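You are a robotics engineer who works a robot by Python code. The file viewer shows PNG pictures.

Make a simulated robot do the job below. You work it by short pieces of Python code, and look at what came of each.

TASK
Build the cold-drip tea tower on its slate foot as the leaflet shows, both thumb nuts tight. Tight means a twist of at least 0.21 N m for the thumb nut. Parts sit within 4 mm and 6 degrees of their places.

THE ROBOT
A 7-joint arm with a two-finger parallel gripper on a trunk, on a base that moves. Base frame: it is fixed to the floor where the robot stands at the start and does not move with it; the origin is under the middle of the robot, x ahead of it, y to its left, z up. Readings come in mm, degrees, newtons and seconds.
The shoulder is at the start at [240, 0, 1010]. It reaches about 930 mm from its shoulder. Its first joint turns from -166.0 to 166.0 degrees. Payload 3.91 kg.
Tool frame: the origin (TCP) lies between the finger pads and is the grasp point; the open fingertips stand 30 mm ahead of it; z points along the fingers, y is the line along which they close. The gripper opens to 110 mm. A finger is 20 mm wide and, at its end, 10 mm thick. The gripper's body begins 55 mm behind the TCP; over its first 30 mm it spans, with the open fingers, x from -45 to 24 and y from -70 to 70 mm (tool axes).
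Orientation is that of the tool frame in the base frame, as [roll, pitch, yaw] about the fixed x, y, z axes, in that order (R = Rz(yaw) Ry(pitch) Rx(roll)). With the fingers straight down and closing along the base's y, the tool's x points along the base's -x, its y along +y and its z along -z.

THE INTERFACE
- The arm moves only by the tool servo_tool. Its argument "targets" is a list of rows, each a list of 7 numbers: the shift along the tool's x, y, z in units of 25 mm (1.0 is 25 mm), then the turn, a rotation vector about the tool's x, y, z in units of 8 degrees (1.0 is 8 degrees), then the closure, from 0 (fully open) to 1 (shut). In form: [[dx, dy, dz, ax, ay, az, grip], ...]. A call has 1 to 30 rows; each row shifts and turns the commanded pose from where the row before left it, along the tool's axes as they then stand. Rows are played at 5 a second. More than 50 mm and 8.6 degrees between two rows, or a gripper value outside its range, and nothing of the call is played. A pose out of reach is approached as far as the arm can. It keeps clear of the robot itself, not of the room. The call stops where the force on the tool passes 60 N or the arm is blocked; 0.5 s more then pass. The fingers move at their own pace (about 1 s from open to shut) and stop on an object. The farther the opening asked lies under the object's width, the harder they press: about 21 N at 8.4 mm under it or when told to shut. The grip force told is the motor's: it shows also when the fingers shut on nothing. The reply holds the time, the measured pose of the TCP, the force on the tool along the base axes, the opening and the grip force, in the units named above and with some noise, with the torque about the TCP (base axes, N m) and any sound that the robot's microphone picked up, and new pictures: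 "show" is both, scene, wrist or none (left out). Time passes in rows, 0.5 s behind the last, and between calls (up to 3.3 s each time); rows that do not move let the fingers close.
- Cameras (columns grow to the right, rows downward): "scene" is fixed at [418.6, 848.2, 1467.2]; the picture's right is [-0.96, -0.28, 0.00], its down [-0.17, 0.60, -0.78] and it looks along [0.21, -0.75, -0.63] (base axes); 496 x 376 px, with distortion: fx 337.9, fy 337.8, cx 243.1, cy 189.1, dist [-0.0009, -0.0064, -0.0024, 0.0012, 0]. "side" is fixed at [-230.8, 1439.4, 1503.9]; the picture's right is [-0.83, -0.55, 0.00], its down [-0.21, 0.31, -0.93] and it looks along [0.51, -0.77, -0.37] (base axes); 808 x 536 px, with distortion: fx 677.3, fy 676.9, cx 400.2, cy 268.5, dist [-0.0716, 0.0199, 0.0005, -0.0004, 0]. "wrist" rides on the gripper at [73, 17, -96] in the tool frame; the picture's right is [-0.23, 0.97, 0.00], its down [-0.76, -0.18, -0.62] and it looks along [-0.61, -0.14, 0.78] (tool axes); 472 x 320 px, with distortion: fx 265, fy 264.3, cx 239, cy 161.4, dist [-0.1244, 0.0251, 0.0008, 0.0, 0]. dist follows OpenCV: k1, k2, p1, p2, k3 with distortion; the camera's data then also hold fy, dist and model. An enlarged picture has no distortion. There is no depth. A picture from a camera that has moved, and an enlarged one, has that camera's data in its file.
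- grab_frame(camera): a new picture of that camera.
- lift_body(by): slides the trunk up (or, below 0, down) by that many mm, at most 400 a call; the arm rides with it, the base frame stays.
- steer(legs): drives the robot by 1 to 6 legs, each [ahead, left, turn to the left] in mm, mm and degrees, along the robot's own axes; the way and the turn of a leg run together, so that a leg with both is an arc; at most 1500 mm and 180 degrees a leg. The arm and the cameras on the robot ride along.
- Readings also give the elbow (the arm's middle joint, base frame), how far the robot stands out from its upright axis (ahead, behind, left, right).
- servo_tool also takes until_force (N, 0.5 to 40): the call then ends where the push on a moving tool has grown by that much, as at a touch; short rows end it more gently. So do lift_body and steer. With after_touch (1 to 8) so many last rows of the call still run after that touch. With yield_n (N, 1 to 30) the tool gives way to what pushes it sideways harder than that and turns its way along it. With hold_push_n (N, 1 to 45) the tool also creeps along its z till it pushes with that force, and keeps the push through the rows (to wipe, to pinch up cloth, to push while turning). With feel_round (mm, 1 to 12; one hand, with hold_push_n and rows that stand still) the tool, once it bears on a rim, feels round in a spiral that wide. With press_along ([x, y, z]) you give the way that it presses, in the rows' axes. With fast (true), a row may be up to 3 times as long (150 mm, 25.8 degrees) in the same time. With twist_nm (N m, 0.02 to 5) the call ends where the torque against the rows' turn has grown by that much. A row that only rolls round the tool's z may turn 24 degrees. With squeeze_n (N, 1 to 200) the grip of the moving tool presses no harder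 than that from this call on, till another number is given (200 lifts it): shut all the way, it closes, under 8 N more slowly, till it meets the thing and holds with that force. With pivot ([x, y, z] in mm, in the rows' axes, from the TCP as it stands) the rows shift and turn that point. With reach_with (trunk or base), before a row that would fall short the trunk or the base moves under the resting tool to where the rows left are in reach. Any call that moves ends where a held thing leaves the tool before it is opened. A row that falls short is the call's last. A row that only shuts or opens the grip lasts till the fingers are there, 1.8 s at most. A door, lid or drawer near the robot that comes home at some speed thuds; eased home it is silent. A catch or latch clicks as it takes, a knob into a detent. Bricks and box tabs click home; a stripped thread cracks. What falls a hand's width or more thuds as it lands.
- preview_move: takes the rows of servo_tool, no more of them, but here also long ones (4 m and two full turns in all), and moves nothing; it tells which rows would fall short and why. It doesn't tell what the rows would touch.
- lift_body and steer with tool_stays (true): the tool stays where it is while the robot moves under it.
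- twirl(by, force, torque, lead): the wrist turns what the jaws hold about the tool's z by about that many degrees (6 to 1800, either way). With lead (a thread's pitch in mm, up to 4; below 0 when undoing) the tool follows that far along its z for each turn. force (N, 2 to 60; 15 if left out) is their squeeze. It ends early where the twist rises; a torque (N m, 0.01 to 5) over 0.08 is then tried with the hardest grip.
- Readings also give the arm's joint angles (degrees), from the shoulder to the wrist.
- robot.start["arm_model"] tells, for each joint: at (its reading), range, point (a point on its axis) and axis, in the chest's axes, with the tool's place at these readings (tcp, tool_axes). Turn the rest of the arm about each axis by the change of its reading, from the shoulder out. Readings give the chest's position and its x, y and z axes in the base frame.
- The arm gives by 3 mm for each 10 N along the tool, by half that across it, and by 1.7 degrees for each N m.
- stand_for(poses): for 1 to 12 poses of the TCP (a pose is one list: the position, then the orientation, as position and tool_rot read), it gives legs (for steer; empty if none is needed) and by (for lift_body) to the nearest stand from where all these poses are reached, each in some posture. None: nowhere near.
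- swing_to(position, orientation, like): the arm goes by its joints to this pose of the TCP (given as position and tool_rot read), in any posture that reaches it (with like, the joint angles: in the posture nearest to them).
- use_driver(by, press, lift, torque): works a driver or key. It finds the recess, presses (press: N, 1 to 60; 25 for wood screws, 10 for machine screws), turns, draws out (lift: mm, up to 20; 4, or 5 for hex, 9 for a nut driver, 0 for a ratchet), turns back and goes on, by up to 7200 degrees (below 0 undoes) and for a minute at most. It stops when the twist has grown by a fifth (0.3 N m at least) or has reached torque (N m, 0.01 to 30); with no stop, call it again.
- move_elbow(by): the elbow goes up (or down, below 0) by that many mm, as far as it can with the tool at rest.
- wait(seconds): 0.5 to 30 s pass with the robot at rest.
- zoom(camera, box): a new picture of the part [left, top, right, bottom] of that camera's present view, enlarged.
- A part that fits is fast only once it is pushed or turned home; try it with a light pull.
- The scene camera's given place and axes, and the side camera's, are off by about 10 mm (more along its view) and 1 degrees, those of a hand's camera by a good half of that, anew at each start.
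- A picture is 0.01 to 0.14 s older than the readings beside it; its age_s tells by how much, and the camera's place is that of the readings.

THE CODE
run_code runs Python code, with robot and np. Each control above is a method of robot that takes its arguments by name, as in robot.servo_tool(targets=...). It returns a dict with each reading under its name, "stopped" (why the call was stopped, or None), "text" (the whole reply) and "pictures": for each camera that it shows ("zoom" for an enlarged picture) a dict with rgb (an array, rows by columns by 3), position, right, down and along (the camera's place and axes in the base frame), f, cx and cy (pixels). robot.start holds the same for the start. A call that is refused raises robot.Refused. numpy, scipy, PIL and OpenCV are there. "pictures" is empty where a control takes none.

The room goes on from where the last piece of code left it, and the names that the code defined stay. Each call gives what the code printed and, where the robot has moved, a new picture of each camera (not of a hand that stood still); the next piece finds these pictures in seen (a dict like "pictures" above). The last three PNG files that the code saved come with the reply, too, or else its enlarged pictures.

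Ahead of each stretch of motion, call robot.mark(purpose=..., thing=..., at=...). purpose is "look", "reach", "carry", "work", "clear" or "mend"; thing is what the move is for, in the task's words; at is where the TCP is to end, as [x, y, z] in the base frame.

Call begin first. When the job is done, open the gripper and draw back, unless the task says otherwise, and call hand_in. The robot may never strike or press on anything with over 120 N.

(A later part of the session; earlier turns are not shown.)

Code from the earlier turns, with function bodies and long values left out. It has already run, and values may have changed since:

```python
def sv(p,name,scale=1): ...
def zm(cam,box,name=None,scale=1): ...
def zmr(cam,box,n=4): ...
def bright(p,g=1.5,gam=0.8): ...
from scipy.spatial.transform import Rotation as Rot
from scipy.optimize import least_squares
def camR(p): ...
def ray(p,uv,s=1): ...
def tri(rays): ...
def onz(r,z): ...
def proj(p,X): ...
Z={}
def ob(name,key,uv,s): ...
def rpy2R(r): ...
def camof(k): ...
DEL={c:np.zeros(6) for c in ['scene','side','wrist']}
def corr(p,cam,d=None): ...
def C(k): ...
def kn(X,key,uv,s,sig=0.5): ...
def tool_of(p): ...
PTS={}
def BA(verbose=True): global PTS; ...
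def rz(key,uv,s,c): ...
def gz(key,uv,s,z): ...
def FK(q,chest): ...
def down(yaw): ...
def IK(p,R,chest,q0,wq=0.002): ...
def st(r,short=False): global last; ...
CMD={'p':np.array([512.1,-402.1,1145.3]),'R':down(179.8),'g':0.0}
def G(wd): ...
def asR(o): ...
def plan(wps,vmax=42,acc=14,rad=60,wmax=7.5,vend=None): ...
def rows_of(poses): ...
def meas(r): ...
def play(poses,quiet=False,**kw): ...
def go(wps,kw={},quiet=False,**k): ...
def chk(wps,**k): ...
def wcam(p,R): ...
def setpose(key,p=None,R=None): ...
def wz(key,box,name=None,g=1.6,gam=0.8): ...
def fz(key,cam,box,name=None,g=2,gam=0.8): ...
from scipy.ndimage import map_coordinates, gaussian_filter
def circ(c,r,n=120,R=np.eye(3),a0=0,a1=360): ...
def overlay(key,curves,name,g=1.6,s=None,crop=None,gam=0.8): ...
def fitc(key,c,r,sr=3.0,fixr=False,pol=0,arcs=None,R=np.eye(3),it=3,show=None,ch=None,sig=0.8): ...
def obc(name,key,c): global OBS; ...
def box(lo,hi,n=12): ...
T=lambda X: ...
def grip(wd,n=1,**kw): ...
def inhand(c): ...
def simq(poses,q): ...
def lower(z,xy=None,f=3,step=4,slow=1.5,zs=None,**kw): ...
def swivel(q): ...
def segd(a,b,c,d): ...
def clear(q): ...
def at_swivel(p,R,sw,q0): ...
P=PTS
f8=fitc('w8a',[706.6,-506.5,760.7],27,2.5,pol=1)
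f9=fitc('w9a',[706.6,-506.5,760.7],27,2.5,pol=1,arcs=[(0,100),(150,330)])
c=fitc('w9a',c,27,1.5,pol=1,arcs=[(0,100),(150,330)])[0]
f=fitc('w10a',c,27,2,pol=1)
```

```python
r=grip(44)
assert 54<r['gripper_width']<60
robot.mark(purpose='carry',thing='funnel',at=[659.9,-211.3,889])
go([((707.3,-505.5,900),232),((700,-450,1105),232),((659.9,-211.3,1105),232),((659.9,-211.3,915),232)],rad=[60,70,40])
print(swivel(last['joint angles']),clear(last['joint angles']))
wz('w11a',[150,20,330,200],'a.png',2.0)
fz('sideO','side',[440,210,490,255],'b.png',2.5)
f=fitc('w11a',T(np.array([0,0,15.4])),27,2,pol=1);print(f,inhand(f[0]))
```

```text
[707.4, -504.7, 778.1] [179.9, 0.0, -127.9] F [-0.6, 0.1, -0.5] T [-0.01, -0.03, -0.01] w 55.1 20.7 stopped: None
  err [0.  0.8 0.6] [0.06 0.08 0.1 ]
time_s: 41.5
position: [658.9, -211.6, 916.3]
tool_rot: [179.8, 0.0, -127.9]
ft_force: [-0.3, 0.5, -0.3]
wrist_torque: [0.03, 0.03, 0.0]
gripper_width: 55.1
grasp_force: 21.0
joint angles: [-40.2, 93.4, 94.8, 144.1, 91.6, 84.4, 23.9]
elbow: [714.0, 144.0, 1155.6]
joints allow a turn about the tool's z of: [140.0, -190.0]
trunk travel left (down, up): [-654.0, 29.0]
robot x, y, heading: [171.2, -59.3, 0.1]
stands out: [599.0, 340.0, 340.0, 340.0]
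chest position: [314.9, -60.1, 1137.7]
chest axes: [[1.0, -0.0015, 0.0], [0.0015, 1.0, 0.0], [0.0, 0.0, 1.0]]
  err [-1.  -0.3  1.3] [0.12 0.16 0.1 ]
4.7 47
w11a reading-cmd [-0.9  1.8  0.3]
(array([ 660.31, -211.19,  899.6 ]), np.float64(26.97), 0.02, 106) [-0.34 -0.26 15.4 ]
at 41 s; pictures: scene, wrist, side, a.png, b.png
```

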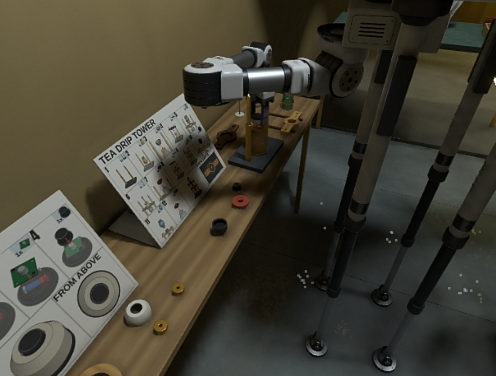

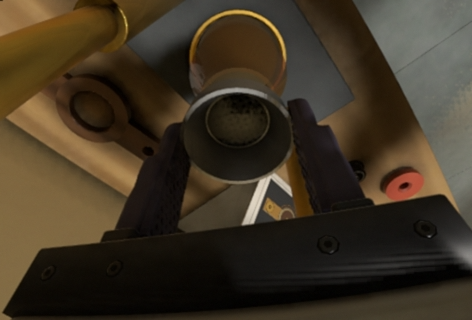

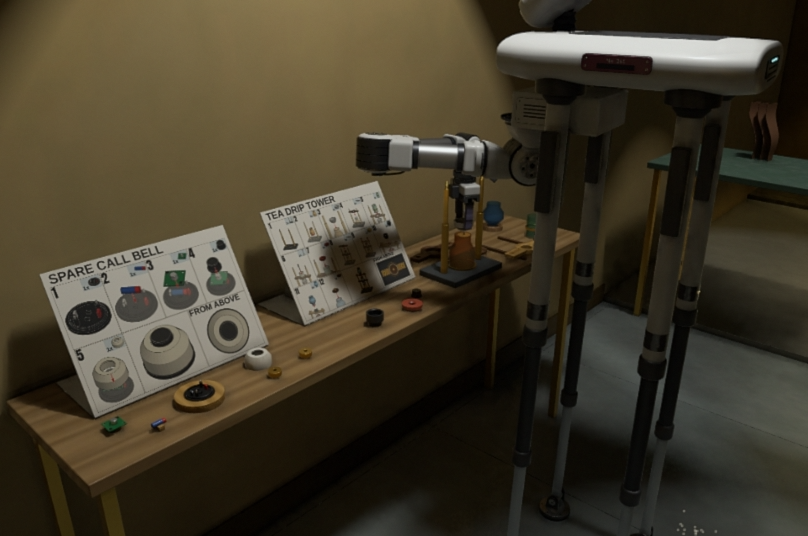

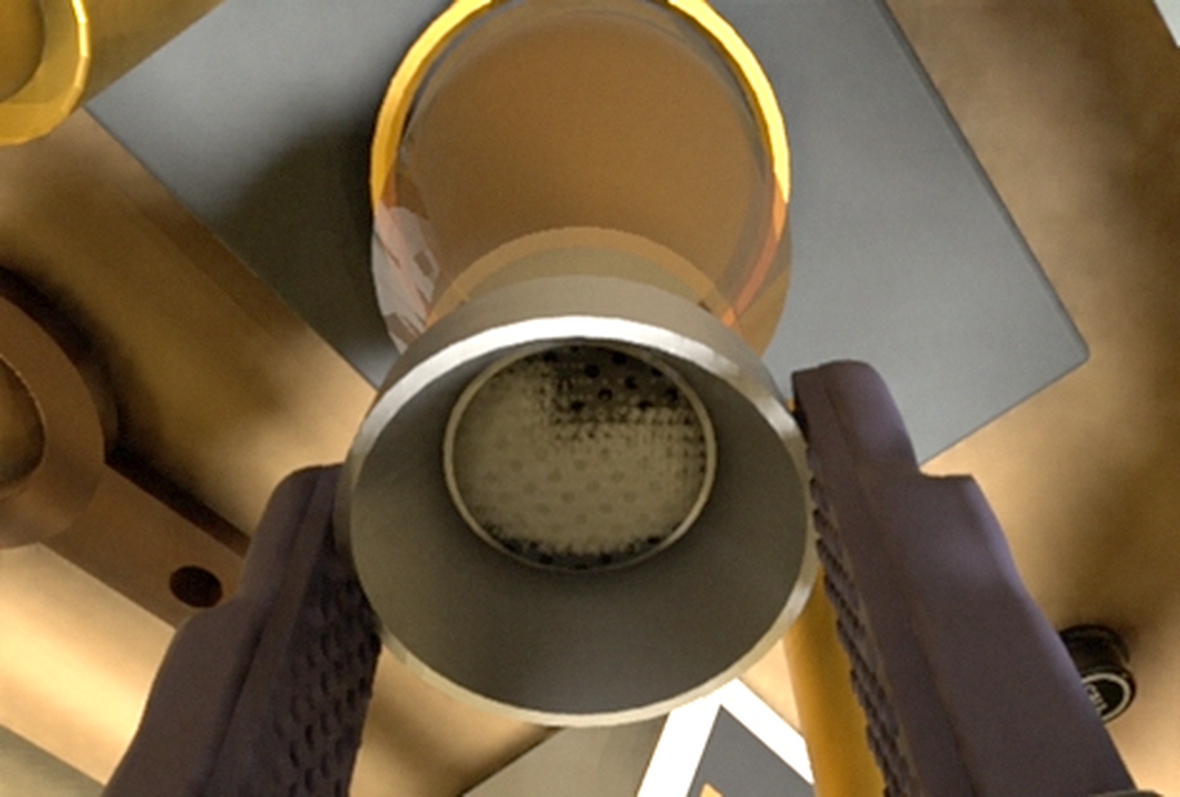

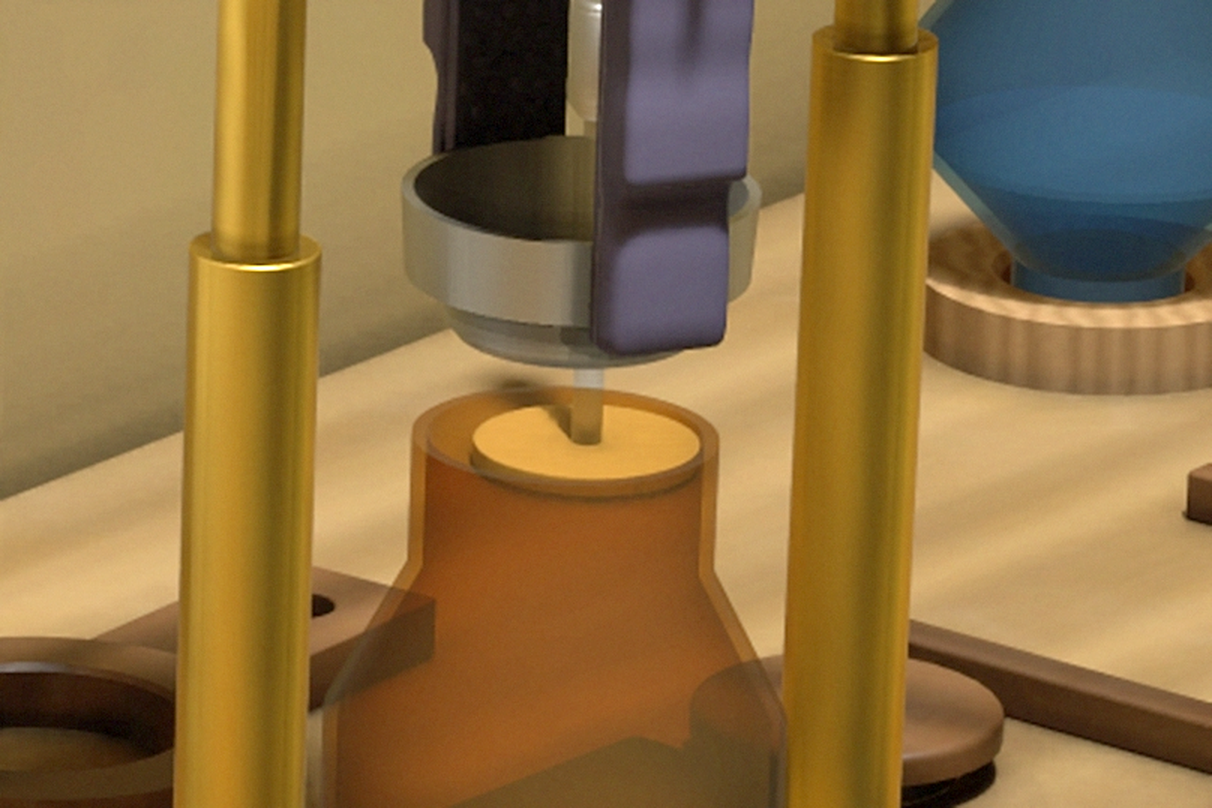

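```python
A0=np.array([660,-211.3])
print([rz('sideO',uv,1.5,A0) for uv in [(413,437),(720,440),(402,190),(763,198),(403,270),(754,275),(444,318),(427,437),(701,440)]])
print(fitc('sideO',[660,-211.3,858.5],24.9,1.5,arcs=[(0,100),(160,360)]))
print(fitc('w11a',[660,-211.3,858.5],24.9,1.5,arcs=[(165,275)],fixr=True,show='a.png'),fitc('w11a',[660,-211.3,767.7],44,1.5,arcs=[(130,190),(250,310)],fixr=True))
```

```text
[(-24.6, 857.1), (25.1, 858.5), (-27.8, 899.1), (30.2, 899.9), (-27.2, 885.6), (29.3, 886.8), (-20.3, 877.6), (-22.3, 857.2), (22.0, 858.3)]
(array([ 659.54, -210.53,  858.5 ]), np.float64(24.98), 0.1, 84)
(array([ 660.67, -210.51,  858.5 ]), 24.9, 0.03, 36) (array([ 661.82, -210.39,  767.7 ]), 44, 0.04, 37)
at 41 s; pictures: a.png
```

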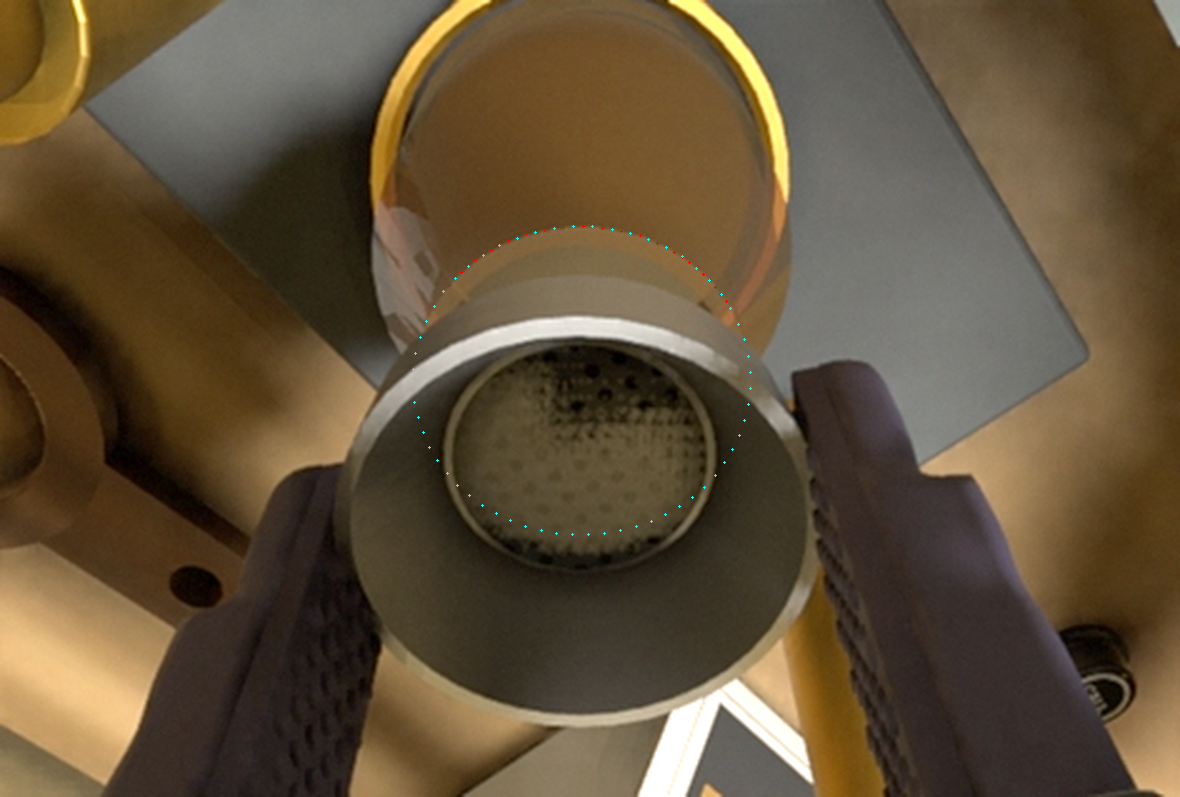

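```python
r=lower(884,xy=[660.5,-210.7],zs=897)
fz('sideO2','side',[440,210,490,255],'b.png',2.5)
```

```text
time_s: 44.7
position: [660.2, -211.0, 887.8]
tool_rot: [179.9, 0.0, -127.9]
ft_force: [-0.3, -0.5, 0.4]
wrist_torque: [-0.01, 0.01, 0.02]
gripper_width: 55.1
grasp_force: 21.0
joint angles: [-39.8, 91.8, 100.0, 143.5, 96.8, 82.6, 23.7]
elbow: [710.3, 142.5, 1143.3]
joints allow a turn about the tool's z of: [150.0, -200.0]
trunk travel left (down, up): [-653.0, 30.0]
robot x, y, heading: [171.2, -59.3, 0.1]
stands out: [603.0, 340.0, 340.0, 340.0]
chest position: [314.8, -60.1, 1137.7]
chest axes: [[1.0, -0.0015, 0.0001], [0.0015, 1.0, 0.0], [-0.0001, 0.0, 1.0]]
stopped in row 14: the force on the tool changed by as much as was asked; the commanded pose now lies on the row's line, as far along as the tool got
  err [-0.3 -0.3  0. ] stopped stopped in row 14: the force on the tool changed by as much as was asked; the commanded pose now lies on the row's line, as far along as the tool got
at 45 s; pictures: scene, wrist, side, b.png
```

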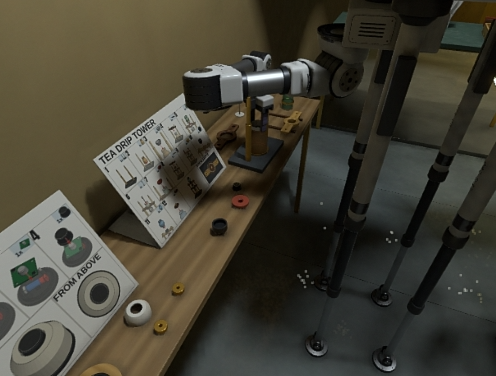

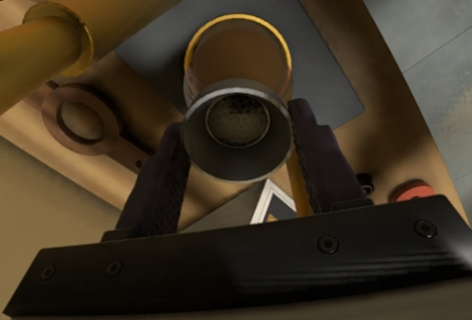

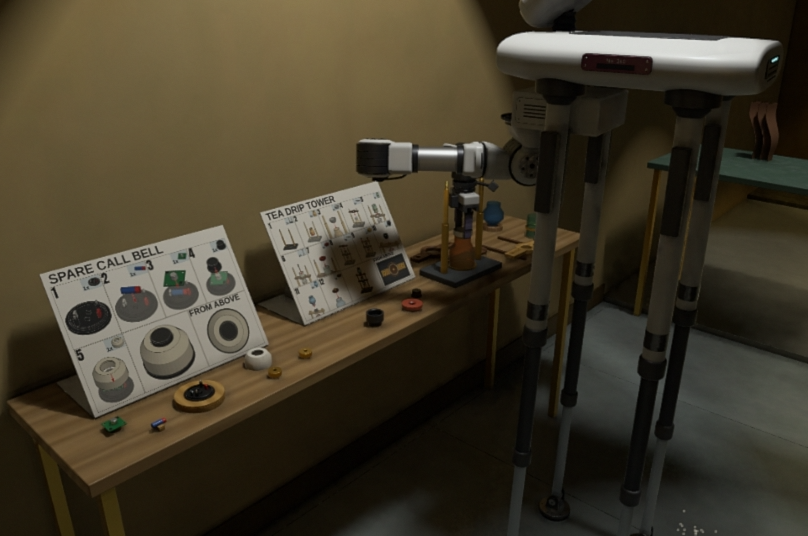

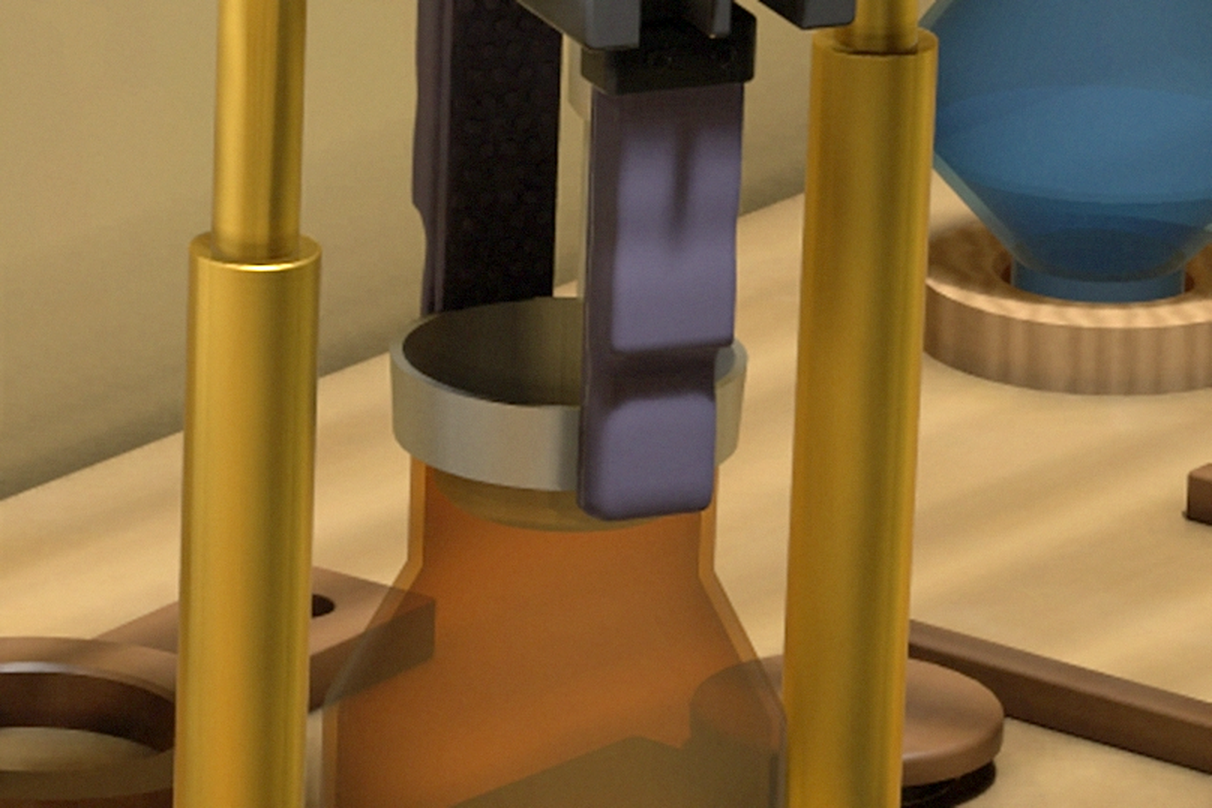

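```python
P=PTS
robot.mark(purpose='clear',thing='funnel',at=[660.5,-210.7,1030])
grip(72)
c=(P['lyA']+P['lyB'])/2; az=np.degrees(np.arctan2(*(P['lyA']-P['lyB'])[1::-1])); azP=np.degrees(np.arctan2(*(P['topL']-P['topR'])[1::-1])); print(c,az,azP)
robot.mark(purpose='reach',thing='lower yoke',at=[c[0],c[1],772])
go([((660.5,-210.7,1040),232,72),((c[0]-5,c[1]+5,1040),235,95),((c[0],c[1],830),az+153,104)],rad=[40,60])
print(swivel(last['joint angles']),clear(last['joint angles']))
wz('w12a',[90,0,380,200],'a.png',2.0)
fz('sideP','side',[405,230,465,270],'b.png',2.5)
```

```text
[660.2, -211.0, 887.8] [179.9, 0.0, -127.9] F [0.1, 0.4, 0.3] T [0.0, 0.02, 0.0] w 72.0 0.1 stopped: None
  err [-0.3 -0.3  0. ] [0.06 0.08 0.1 ]
[ 812.14 -301.36  749.89] 84.60941876965559 79.31758640604019
time_s: 49.4
position: [811.9, -300.1, 831.0]
tool_rot: [180.0, -0.2, -122.2]
ft_force: [-0.1, 0.4, 0.4]
wrist_torque: [0.0, 0.02, -0.04]
gripper_width: 104.1
grasp_force: 0.1
joint angles: [-23.2, 86.9, 103.3, 108.8, 97.2, 78.4, 35.5]
elbow: [757.8, 51.2, 1112.0]
joints allow a turn about the tool's z of: [130.0, -210.0]
trunk travel left (down, up): [-653.0, 30.0]
robot x, y, heading: [171.2, -59.3, 0.1]
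stands out: [701.0, 340.0, 340.0, 340.0]
chest position: [314.4, -60.2, 1139.2]
chest axes: [[1.0, -0.0015, 0.0], [0.0015, 1.0, 0.0], [0.0, 0.0, 1.0]]
  err [-0.2  1.3  1. ] [-0.17  0.11  0.19]
5.3 67
w12a reading-cmd [ 0.2  2.3 -0.4]
at 49 s; pictures: scene, wrist, side, a.png, b.png
```

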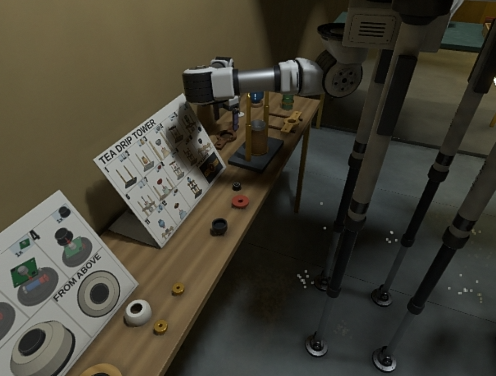

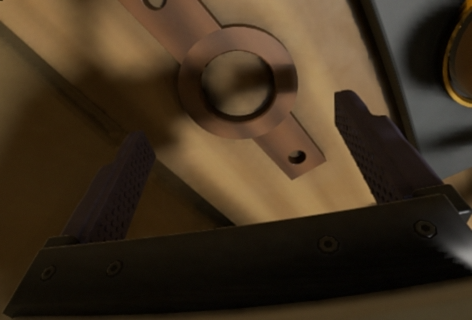

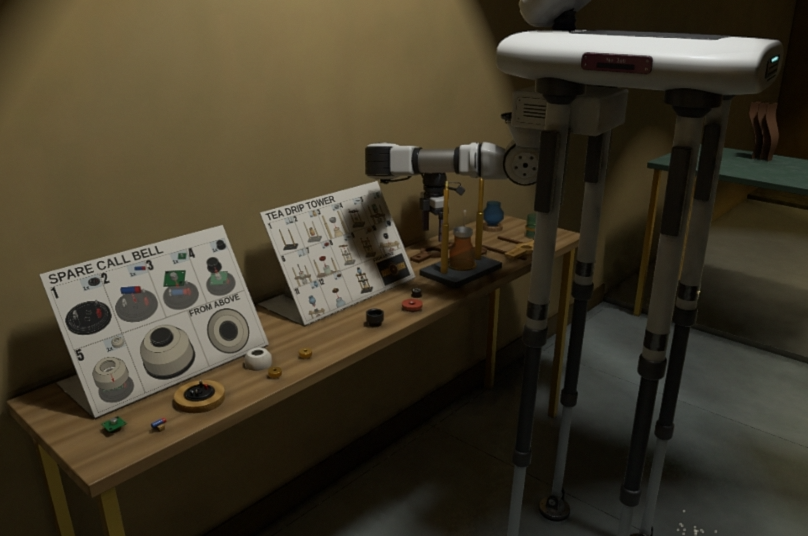

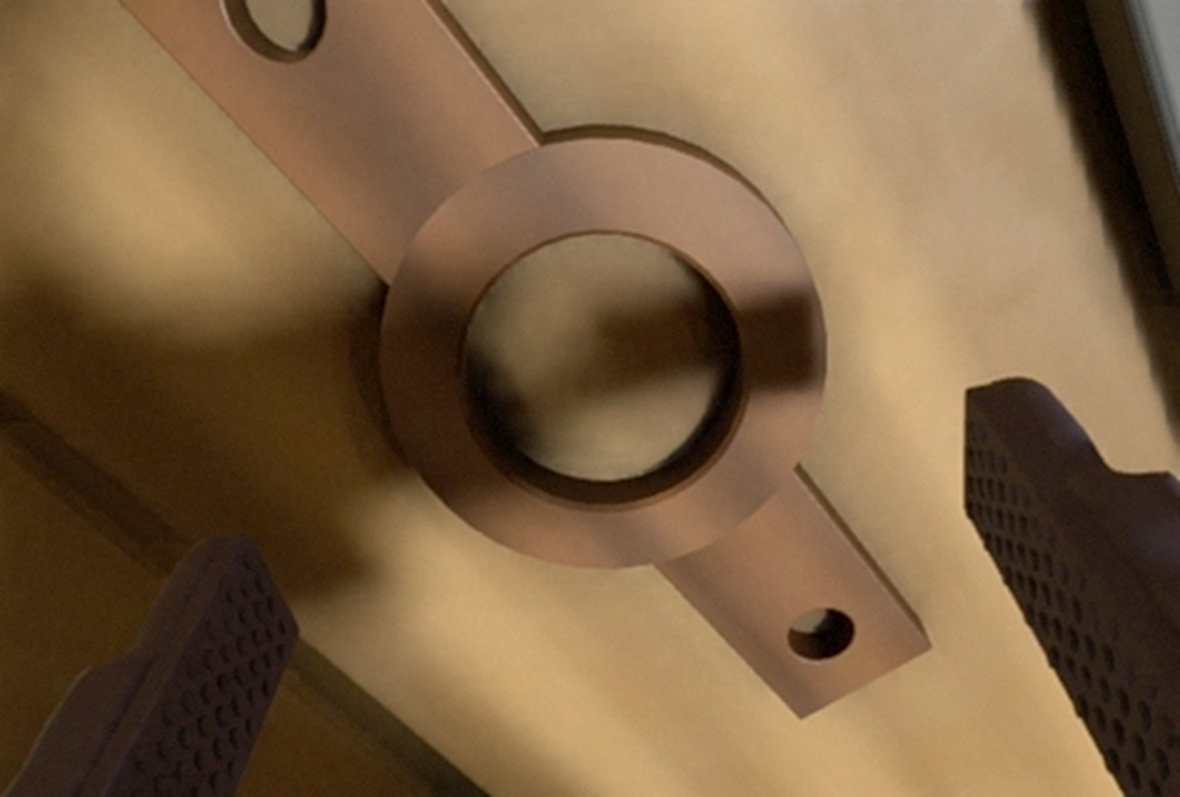

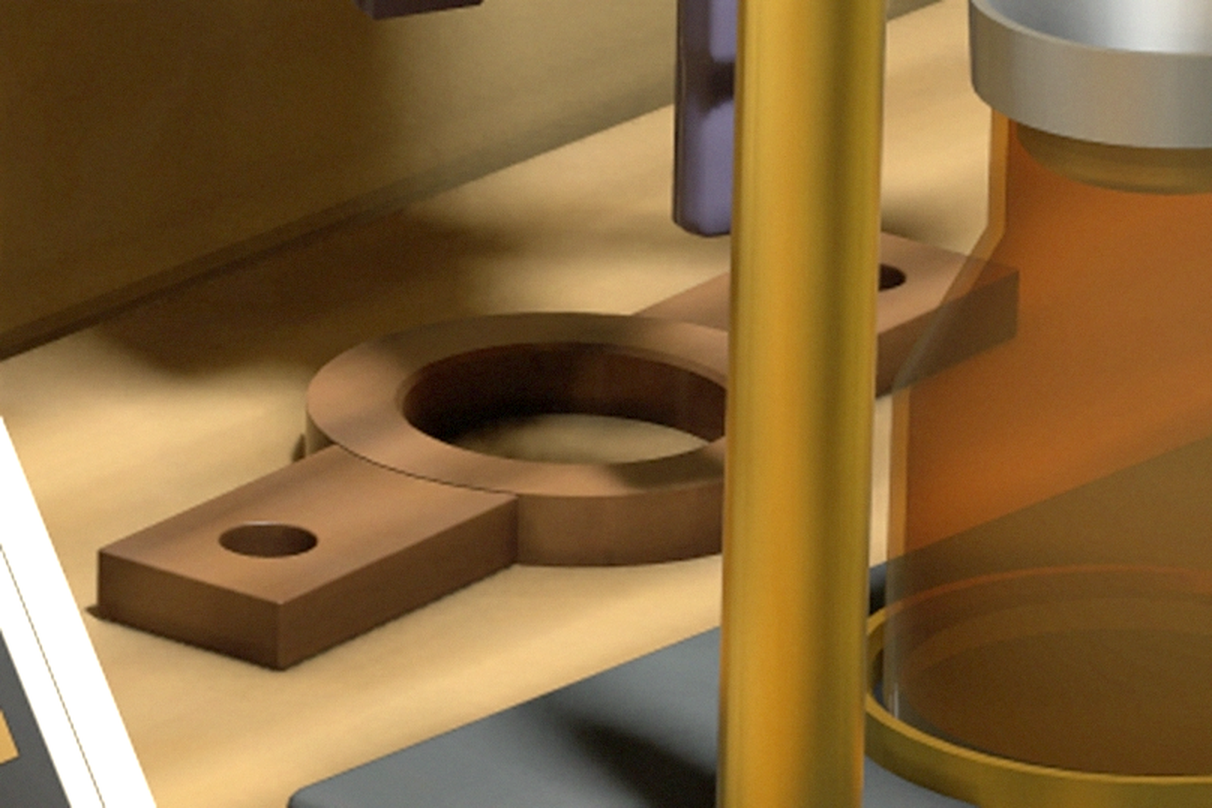

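```python
P=PTS
fC=fitc('w12a',c,42,2,show='a.png');fA=fitc('w12a',P['lyA'],8,2);fB=fitc('w12a',P['lyB'],8,2,arcs=[(-20,150)],fixr=True);print(fC,fA,fB,fitc('w12a',c,27.5,1.5))
fA2=fitc('sideP',P['lyA'],8,2);fC2=fitc('sideP',c,42,2,arcs=[(0,150),(280,360)]);print(fA2,fC2)
X=gz('sideP',(281,602),1.5,750.5);print(X,rz('sideP',(279,669),1.5,X),rz('sideP',(281,602),1.5,X))
obc('lyA','w12a',fA[0]);obc('lyC','w12a',fC[0]);obc('lyB','w12a',fB[0]);obc('lyA','sideP',fA2[0]);obc('lyC','sideP',fC2[0])
BA();
```

```text
(array([ 812.53, -301.06,  749.89]), np.float64(42.05), 0.08, 111) (array([ 819.89, -223.53,  749.9 ]), np.float64(7.58), 0.08, 120) (array([ 804.65, -379.  ,  749.89]), 8, 0.14, 51) (array([ 811.69, -301.31,  749.89]), np.float64(26.89), 0.26, 75)
(array([ 819.06, -222.87,  749.9 ]), np.float64(7.51), 0.11, 111) (array([ 812.41, -301.8 ,  749.89]), np.float64(41.93), 0.13, 58)
[ 802.52 -200.58  750.5 ] (-0.2, 739.6) (0.0, 750.5)
cost 21.83816495879924 169
scene [ -1.98   3.08 -12.01   0.73  -0.34  -0.61] [1.71 2.01 2.12 0.1  0.08 0.09]
side [-2.9   3.57  3.22 -0.1   0.19  0.28] [2.99 3.39 3.79 0.11 0.09 0.09]
wrist [-0.   -1.81  0.85  0.3  -0.42  0.46] [0.37 0.36 0.63 0.08 0.08 0.08]
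call [678.1   7.8 756.6] [0.6 0.7 0.7] [0.3, 0.3, 0.3, 0.1]
car [742.  327.3 836.2] [0.6 0.5 0.9] [0.2, 0.3, 0.1]
fFar [ 707.9 -330.8  759. ] [1. 1. 1.] [0.6, 0.9, 0.6, 0.5]
fL [ 748.  -116.7  758.7] [0.8 1.  0.9] [0.2, 0.4, 0.7, 0.7]
fR [ 572.9 -306.3  758.5] [0.9 1.  0.9] [0.9, 0.5, 0.5, 1.1]
filt [ 814.2 -506.8  831. ] [0.9 0.8 1.2] [0.3, 0.3, 0.3, 0.4, 0.3]
fun [ 707.  -505.6  762.1] [0.6 0.6 1.1] [0.5, 0.6, 0.4, 0.2, 0.1]
globe [ 768.6 -630.7  834.8] [1.4 2.1 1.7] [0.3, 0.2, 0.6, 0.5]
green [ 614.5 -635.5  814.4] [1.4 2.4 2.3] [0.0, 0.0]
knob [ 695.7 -386.5  763.3] [0.6 0.6 0.9] [0.3, 0.9, 0.6, 0.3, 0.3, 0.5]
lf1 [810.1 445.  743.5] [1.4 1.4 1.5] [0.3, 0.2]
lf2 [805.8 322.2 743.5] [1.  0.9 1.4] [0.5, 0.6, 0.2]
lyA [ 819.6 -223.7  750. ] [0.5 0.5 0.7] [0.2, 0.4, 0.4, 0.5, 0.2, 0.1, 0.3]
lyB [ 804.7 -379.   750. ] [0.5 0.5 0.8] [0.4, 0.5, 0.2, 0.2, 0.5, 0.1]
lyC [ 812.3 -301.2  750.1] [0.5 0.5 0.8] [0.1, 0.5, 0.1, 0.2]
n1 [705.4 433.2 753.3] [0.6 0.7 0.9] [0.1, 0.1, 0.1]
n2 [703.  535.9 753.2] [0.7 0.8 0.9] [0.2, 0.1, 0.1]
red [644.1  82.1 754.2] [0.6 0.7 0.7] [0.1, 0.2, 0.1, 0.2]
ring [ 660.3 -211.1  768.6] [0.5 0.5 1.2] [0.2, 0.2, 0.5, 0.1, 0.1]
shL [ 674.8 -134.4  907.8] [0.5 0.5 0.7] [0.2, 0.4, 0.4]
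shR [ 645.9 -287.6  907.7] [0.5 0.5 0.7] [0.4, 0.2, 0.1]
topL [ 674.8 -134.4 1029.9] [0.5 0.5 0.8] [0.2, 0.2, 0.3, 0.3, 0.6]
topR [ 645.9 -287.5 1029.9] [0.5 0.5 0.8] [0.3, 0.1, 0.4, 0.0]
tyA [ 580.  -394.8  759.9] [0.6 0.6 0.8] [0.3, 0.2, 0.6, 0.1, 0.4]
tyB [ 558.3 -549.3  760. ] [0.7 0.8 0.9] [0.3, 0.1, 0.4, 0.2]
tyC [ 568.6 -471.6  759.8] [0.7 0.7 0.9] [0.3, 0.5, 0.3, 0.5]
valve [669.3 213.7 772.3] [0.6 0.8 0.8] [0.3, 0.3, 0.2]
known [[-0.2, 0.2], [-0.1, -0.2], [-0.2, -0.2], [0.2, 0.2], [0.2, -0.1], [-0.4, -0.0]]
at 49 s; pictures: a.png
```

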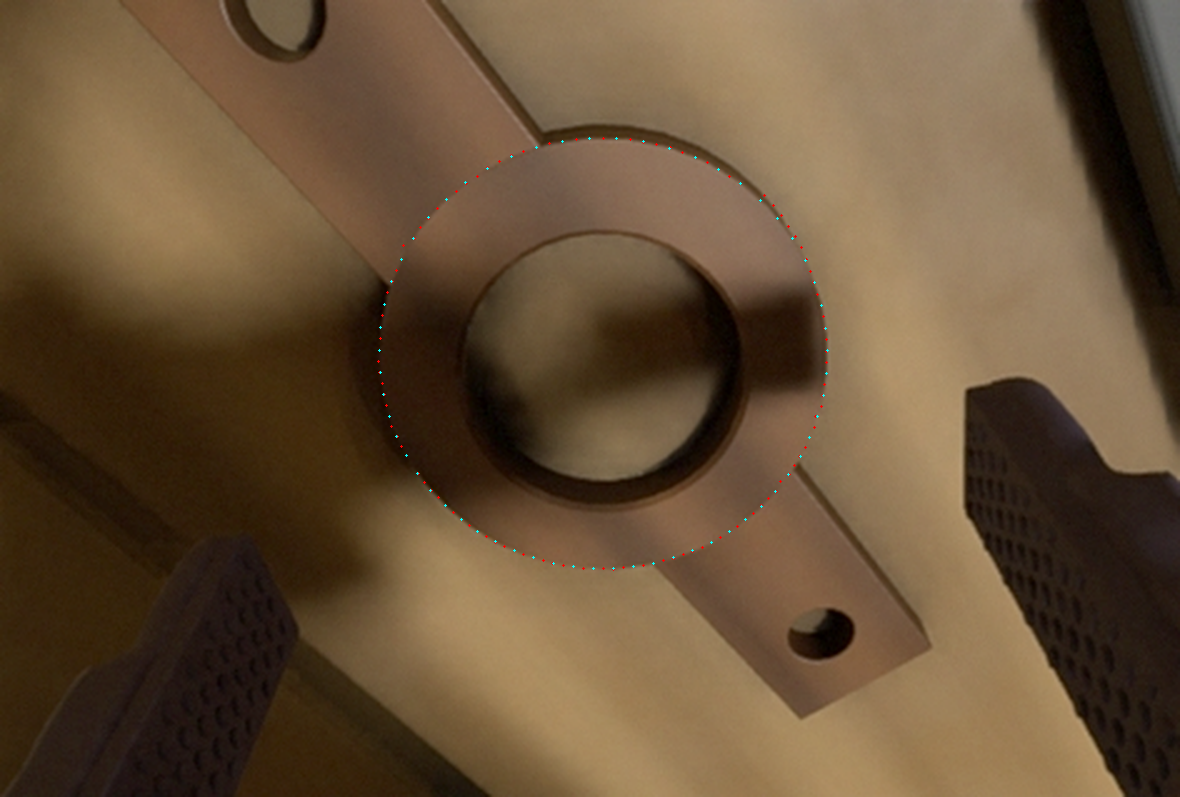

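```python
c=PTS['lyC']
go([((c[0]+0.1,c[1]+0.1,771),None,102)],vmax=22,acc=10,quiet=True)
print(clear(last['joint angles']))
wz('w13a',[70,0,400,220],'a.png',2.0)
fz('sideP2','side',[405,230,465,270],'b.png',2.5)
f=fitc('w13a',c,42,2);print(f,inhand(f[0]))
```

```text
[812.3, -301.5, 770.9] [179.8, -0.2, -122.2] F [-0.1, 0.0, 0.0] T [-0.01, 0.0, 0.02] w 102.1 0.0 stopped: None
  err [-0.1 -0.4 -0.1] [-0.06  0.28  0.19]
57
w13a reading-cmd [-1.7  2.1 -0.2]
(array([ 814.15, -300.57,  750.06]), np.float64(42.4), 0.1, 115) [-1.39 -1.24 20.94]
at 51 s; pictures: scene, wrist, side, a.png, b.png
```

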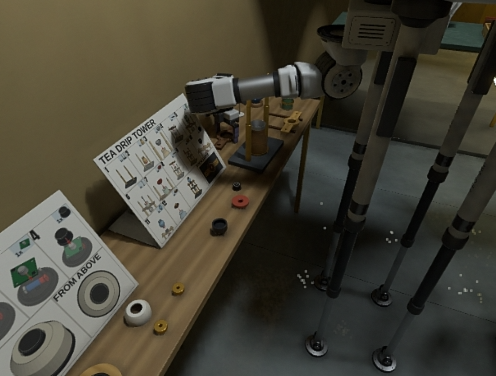

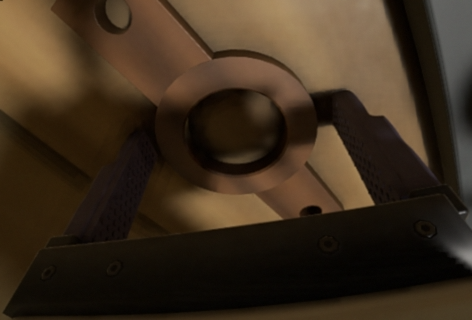

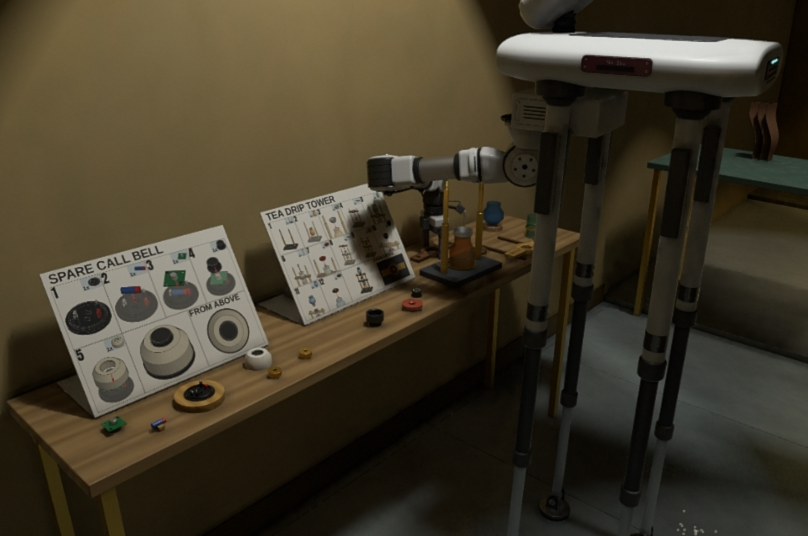

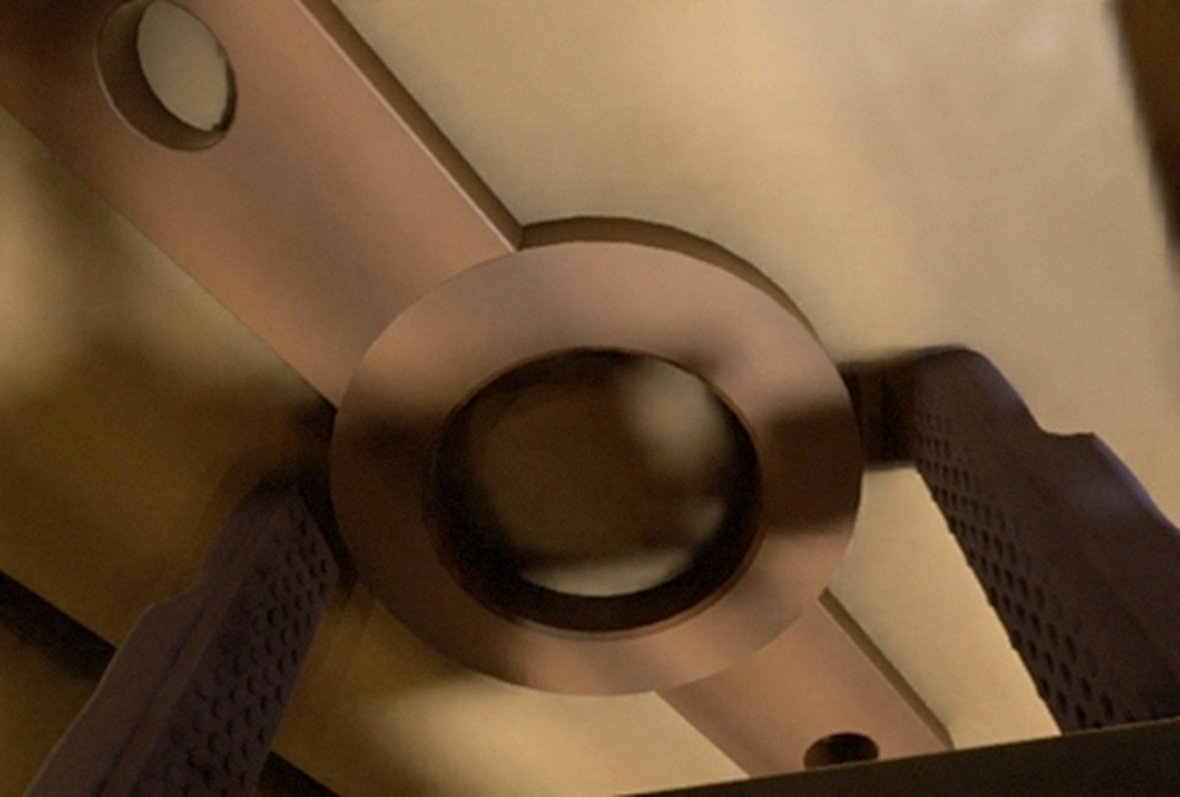

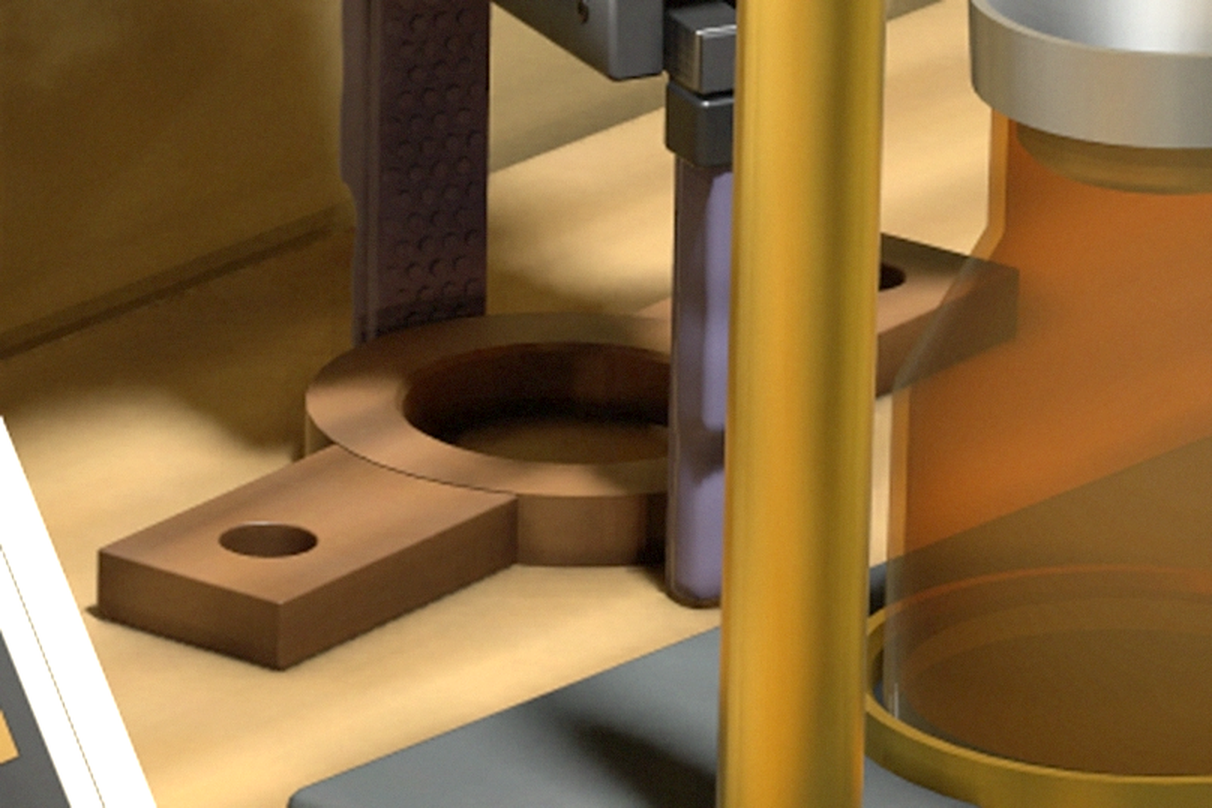

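```python
r=grip(70)
wz('w13b',[70,0,400,220],'a.png',2.0)
def edgepts(key,X,N,sr,pol=0,sig=0.8):
    """for model points X with 3D normals N: offset (mm) of the strongest edge along N; returns pixel coords, ok"""
    p=C(key); img=np.asarray(Z[key]['rgb'],float); img=np.stack([gaussian_filter(img[...,k],sig) for k in range(3)],-1)
    t=np.linspace(-sr,sr,41); out=np.zeros((len(X),2)); ok=np.zeros(len(X),bool)
    for i,(x,n) in enumerate(zip(X,N)):
        uv=proj(p,x+np.outer(t,n))
        if uv.min()<1 or uv[:,0].max()>img.shape[1]-2 or uv[:,1].max()>img.shape[0]-2: continue
        v=np.stack([map_coordinates(img[...,j],uv[:,::-1].T,order=3,prefilter=False) for j in range(3)],-1)
        gr=np.gradient(v,axis=0); gm=np.linalg.norm(gr,axis=1) if pol==0 else pol*gr.sum(1); j=np.argmax(gm)
        if j in(0,40) or gm[j]<0.15: continue
        dj=0.5*(gm[j-1]-gm[j+1])/(gm[j-1]-2*gm[j]+gm[j+1]+1e-12)
        out[i]=proj(p,x+(t[j]+dj*(t[1]-t[0]))*n)[0]; ok[i]=True
    return out,ok
def mcirc(c,r,arcs=[(0,360)],st_=6):
    A=np.radians(np.concatenate([np.arange(a,b,st_) for a,b in arcs])); E=np.c_[np.cos(A),np.sin(A),0*A]
    return np.array(c)+r*E,E
def mline(a,b,n,k=15):
    return np.linspace(a,b,k),np.tile(np.array(n,float),(k,1))
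def fitm(keys,model,p,R,srs=(2.5,1.5,1,0.8),prior=(5,5,5,1,1,3),show=None,g=2):
    """rigid edge model (list of (X,N), or dict by key), pose p,R; prior sigmas in model axes (mm, deg)"""
    p=np.array(p,float); x=np.zeros(6); p0,R0_=p.copy(),R.copy()
    M={k:(model[k] if isinstance(model,dict) else model) for k in keys}
    M={k:(np.vstack([m[0] for m in M[k]]),np.vstack([m[1] for m in M[k]])) for k in keys}
    pose=lambda x:(p0+R0_@x[:3],R0_@Rot.from_rotvec(np.radians(x[3:])).as_matrix())
    for sr in srs:
        p,R=pose(x); E={}
        for k in keys:
            X,N=M[k]; Xw=X@R.T+p; Nw=N@R.T; uv,ok=edgepts(k,Xw,Nw,sr)
            Tn=np.cross([0,0,1.],N)@R.T; cam=C(k); tv=proj(cam,Xw+0.1*Tn)-proj(cam,Xw); nv=np.c_[tv[:,1],-tv[:,0]]; nv/=np.linalg.norm(nv,axis=1)[:,None]
            E[k]=(X[ok],uv[ok],nv[ok],cam)
        def f(x):
            p,R=pose(x); return np.concatenate([((proj(cam,X@R.T+p)-uv)*nv).sum(1)/0.6 for X,uv,nv,cam in E.values()]+[x/np.array(prior)])
        s=least_squares(f,x,loss='cauchy',f_scale=1.0); x=s.x
    p,R=pose(x)
    if show:
        for k,nm in zip(keys,show): overlay(k,[M[k][0]@R.T+p],nm,g)
    print('  fit: n',len(s.fun),'median px',round(float(np.median(np.abs(s.fun[:-6]))*0.6),2),'sd',np.sqrt(np.diag(np.linalg.inv(s.jac.T@s.jac))).round(2))
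    return p,R
def Rz(a): return Rot.from_euler('z',a,degrees=True).as_matrix()
def eul(R): return Rot.from_matrix(R).as_euler('xyz',degrees=True).round(2)
# model: x along the yoke toward hole A (left), z up, origin at the top face's centre
LY=[mcirc([0,0,0],42,[(30,150),(210,330)],4),mcirc([78,0,-0.2],7.55,st_=12),mcirc([-78,0,-0.2],7.55,st_=12)]
p_,R_=fitm(['w13b'],LY,T(np.array([-0.7,0,20])),Rz(84.5),prior=(5,5,5,.5,.5,3),show=['b.png'])
print(p_,eul(R_),inhand(p_),inhand(p_+R_@[78,0,0]),inhand(p_+R_@[-78,0,0]))
```

```text
[812.3, -301.5, 770.9] [179.8, -0.2, -122.2] F [-0.2, 0.0, -0.1] T [0.01, -0.02, 0.0] w 82.8 20.8 stopped: None
  err [-0.1 -0.4 -0.1] [-0.06  0.28  0.19]
w13b reading-cmd [-1.7  2.1 -0.3]
  fit: n 92 median px 0.14 sd [0.06 0.06 0.12 0.2  0.13 0.07]
[ 812.9  -300.45  750.93] [-0.4  -0.   84.52] [-0.82 -0.13 20.07] [-70.37  35.17  20.07] [ 68.74 -35.42  20.08]
at 52 s; pictures: scene, wrist, side, a.png, b.png
```

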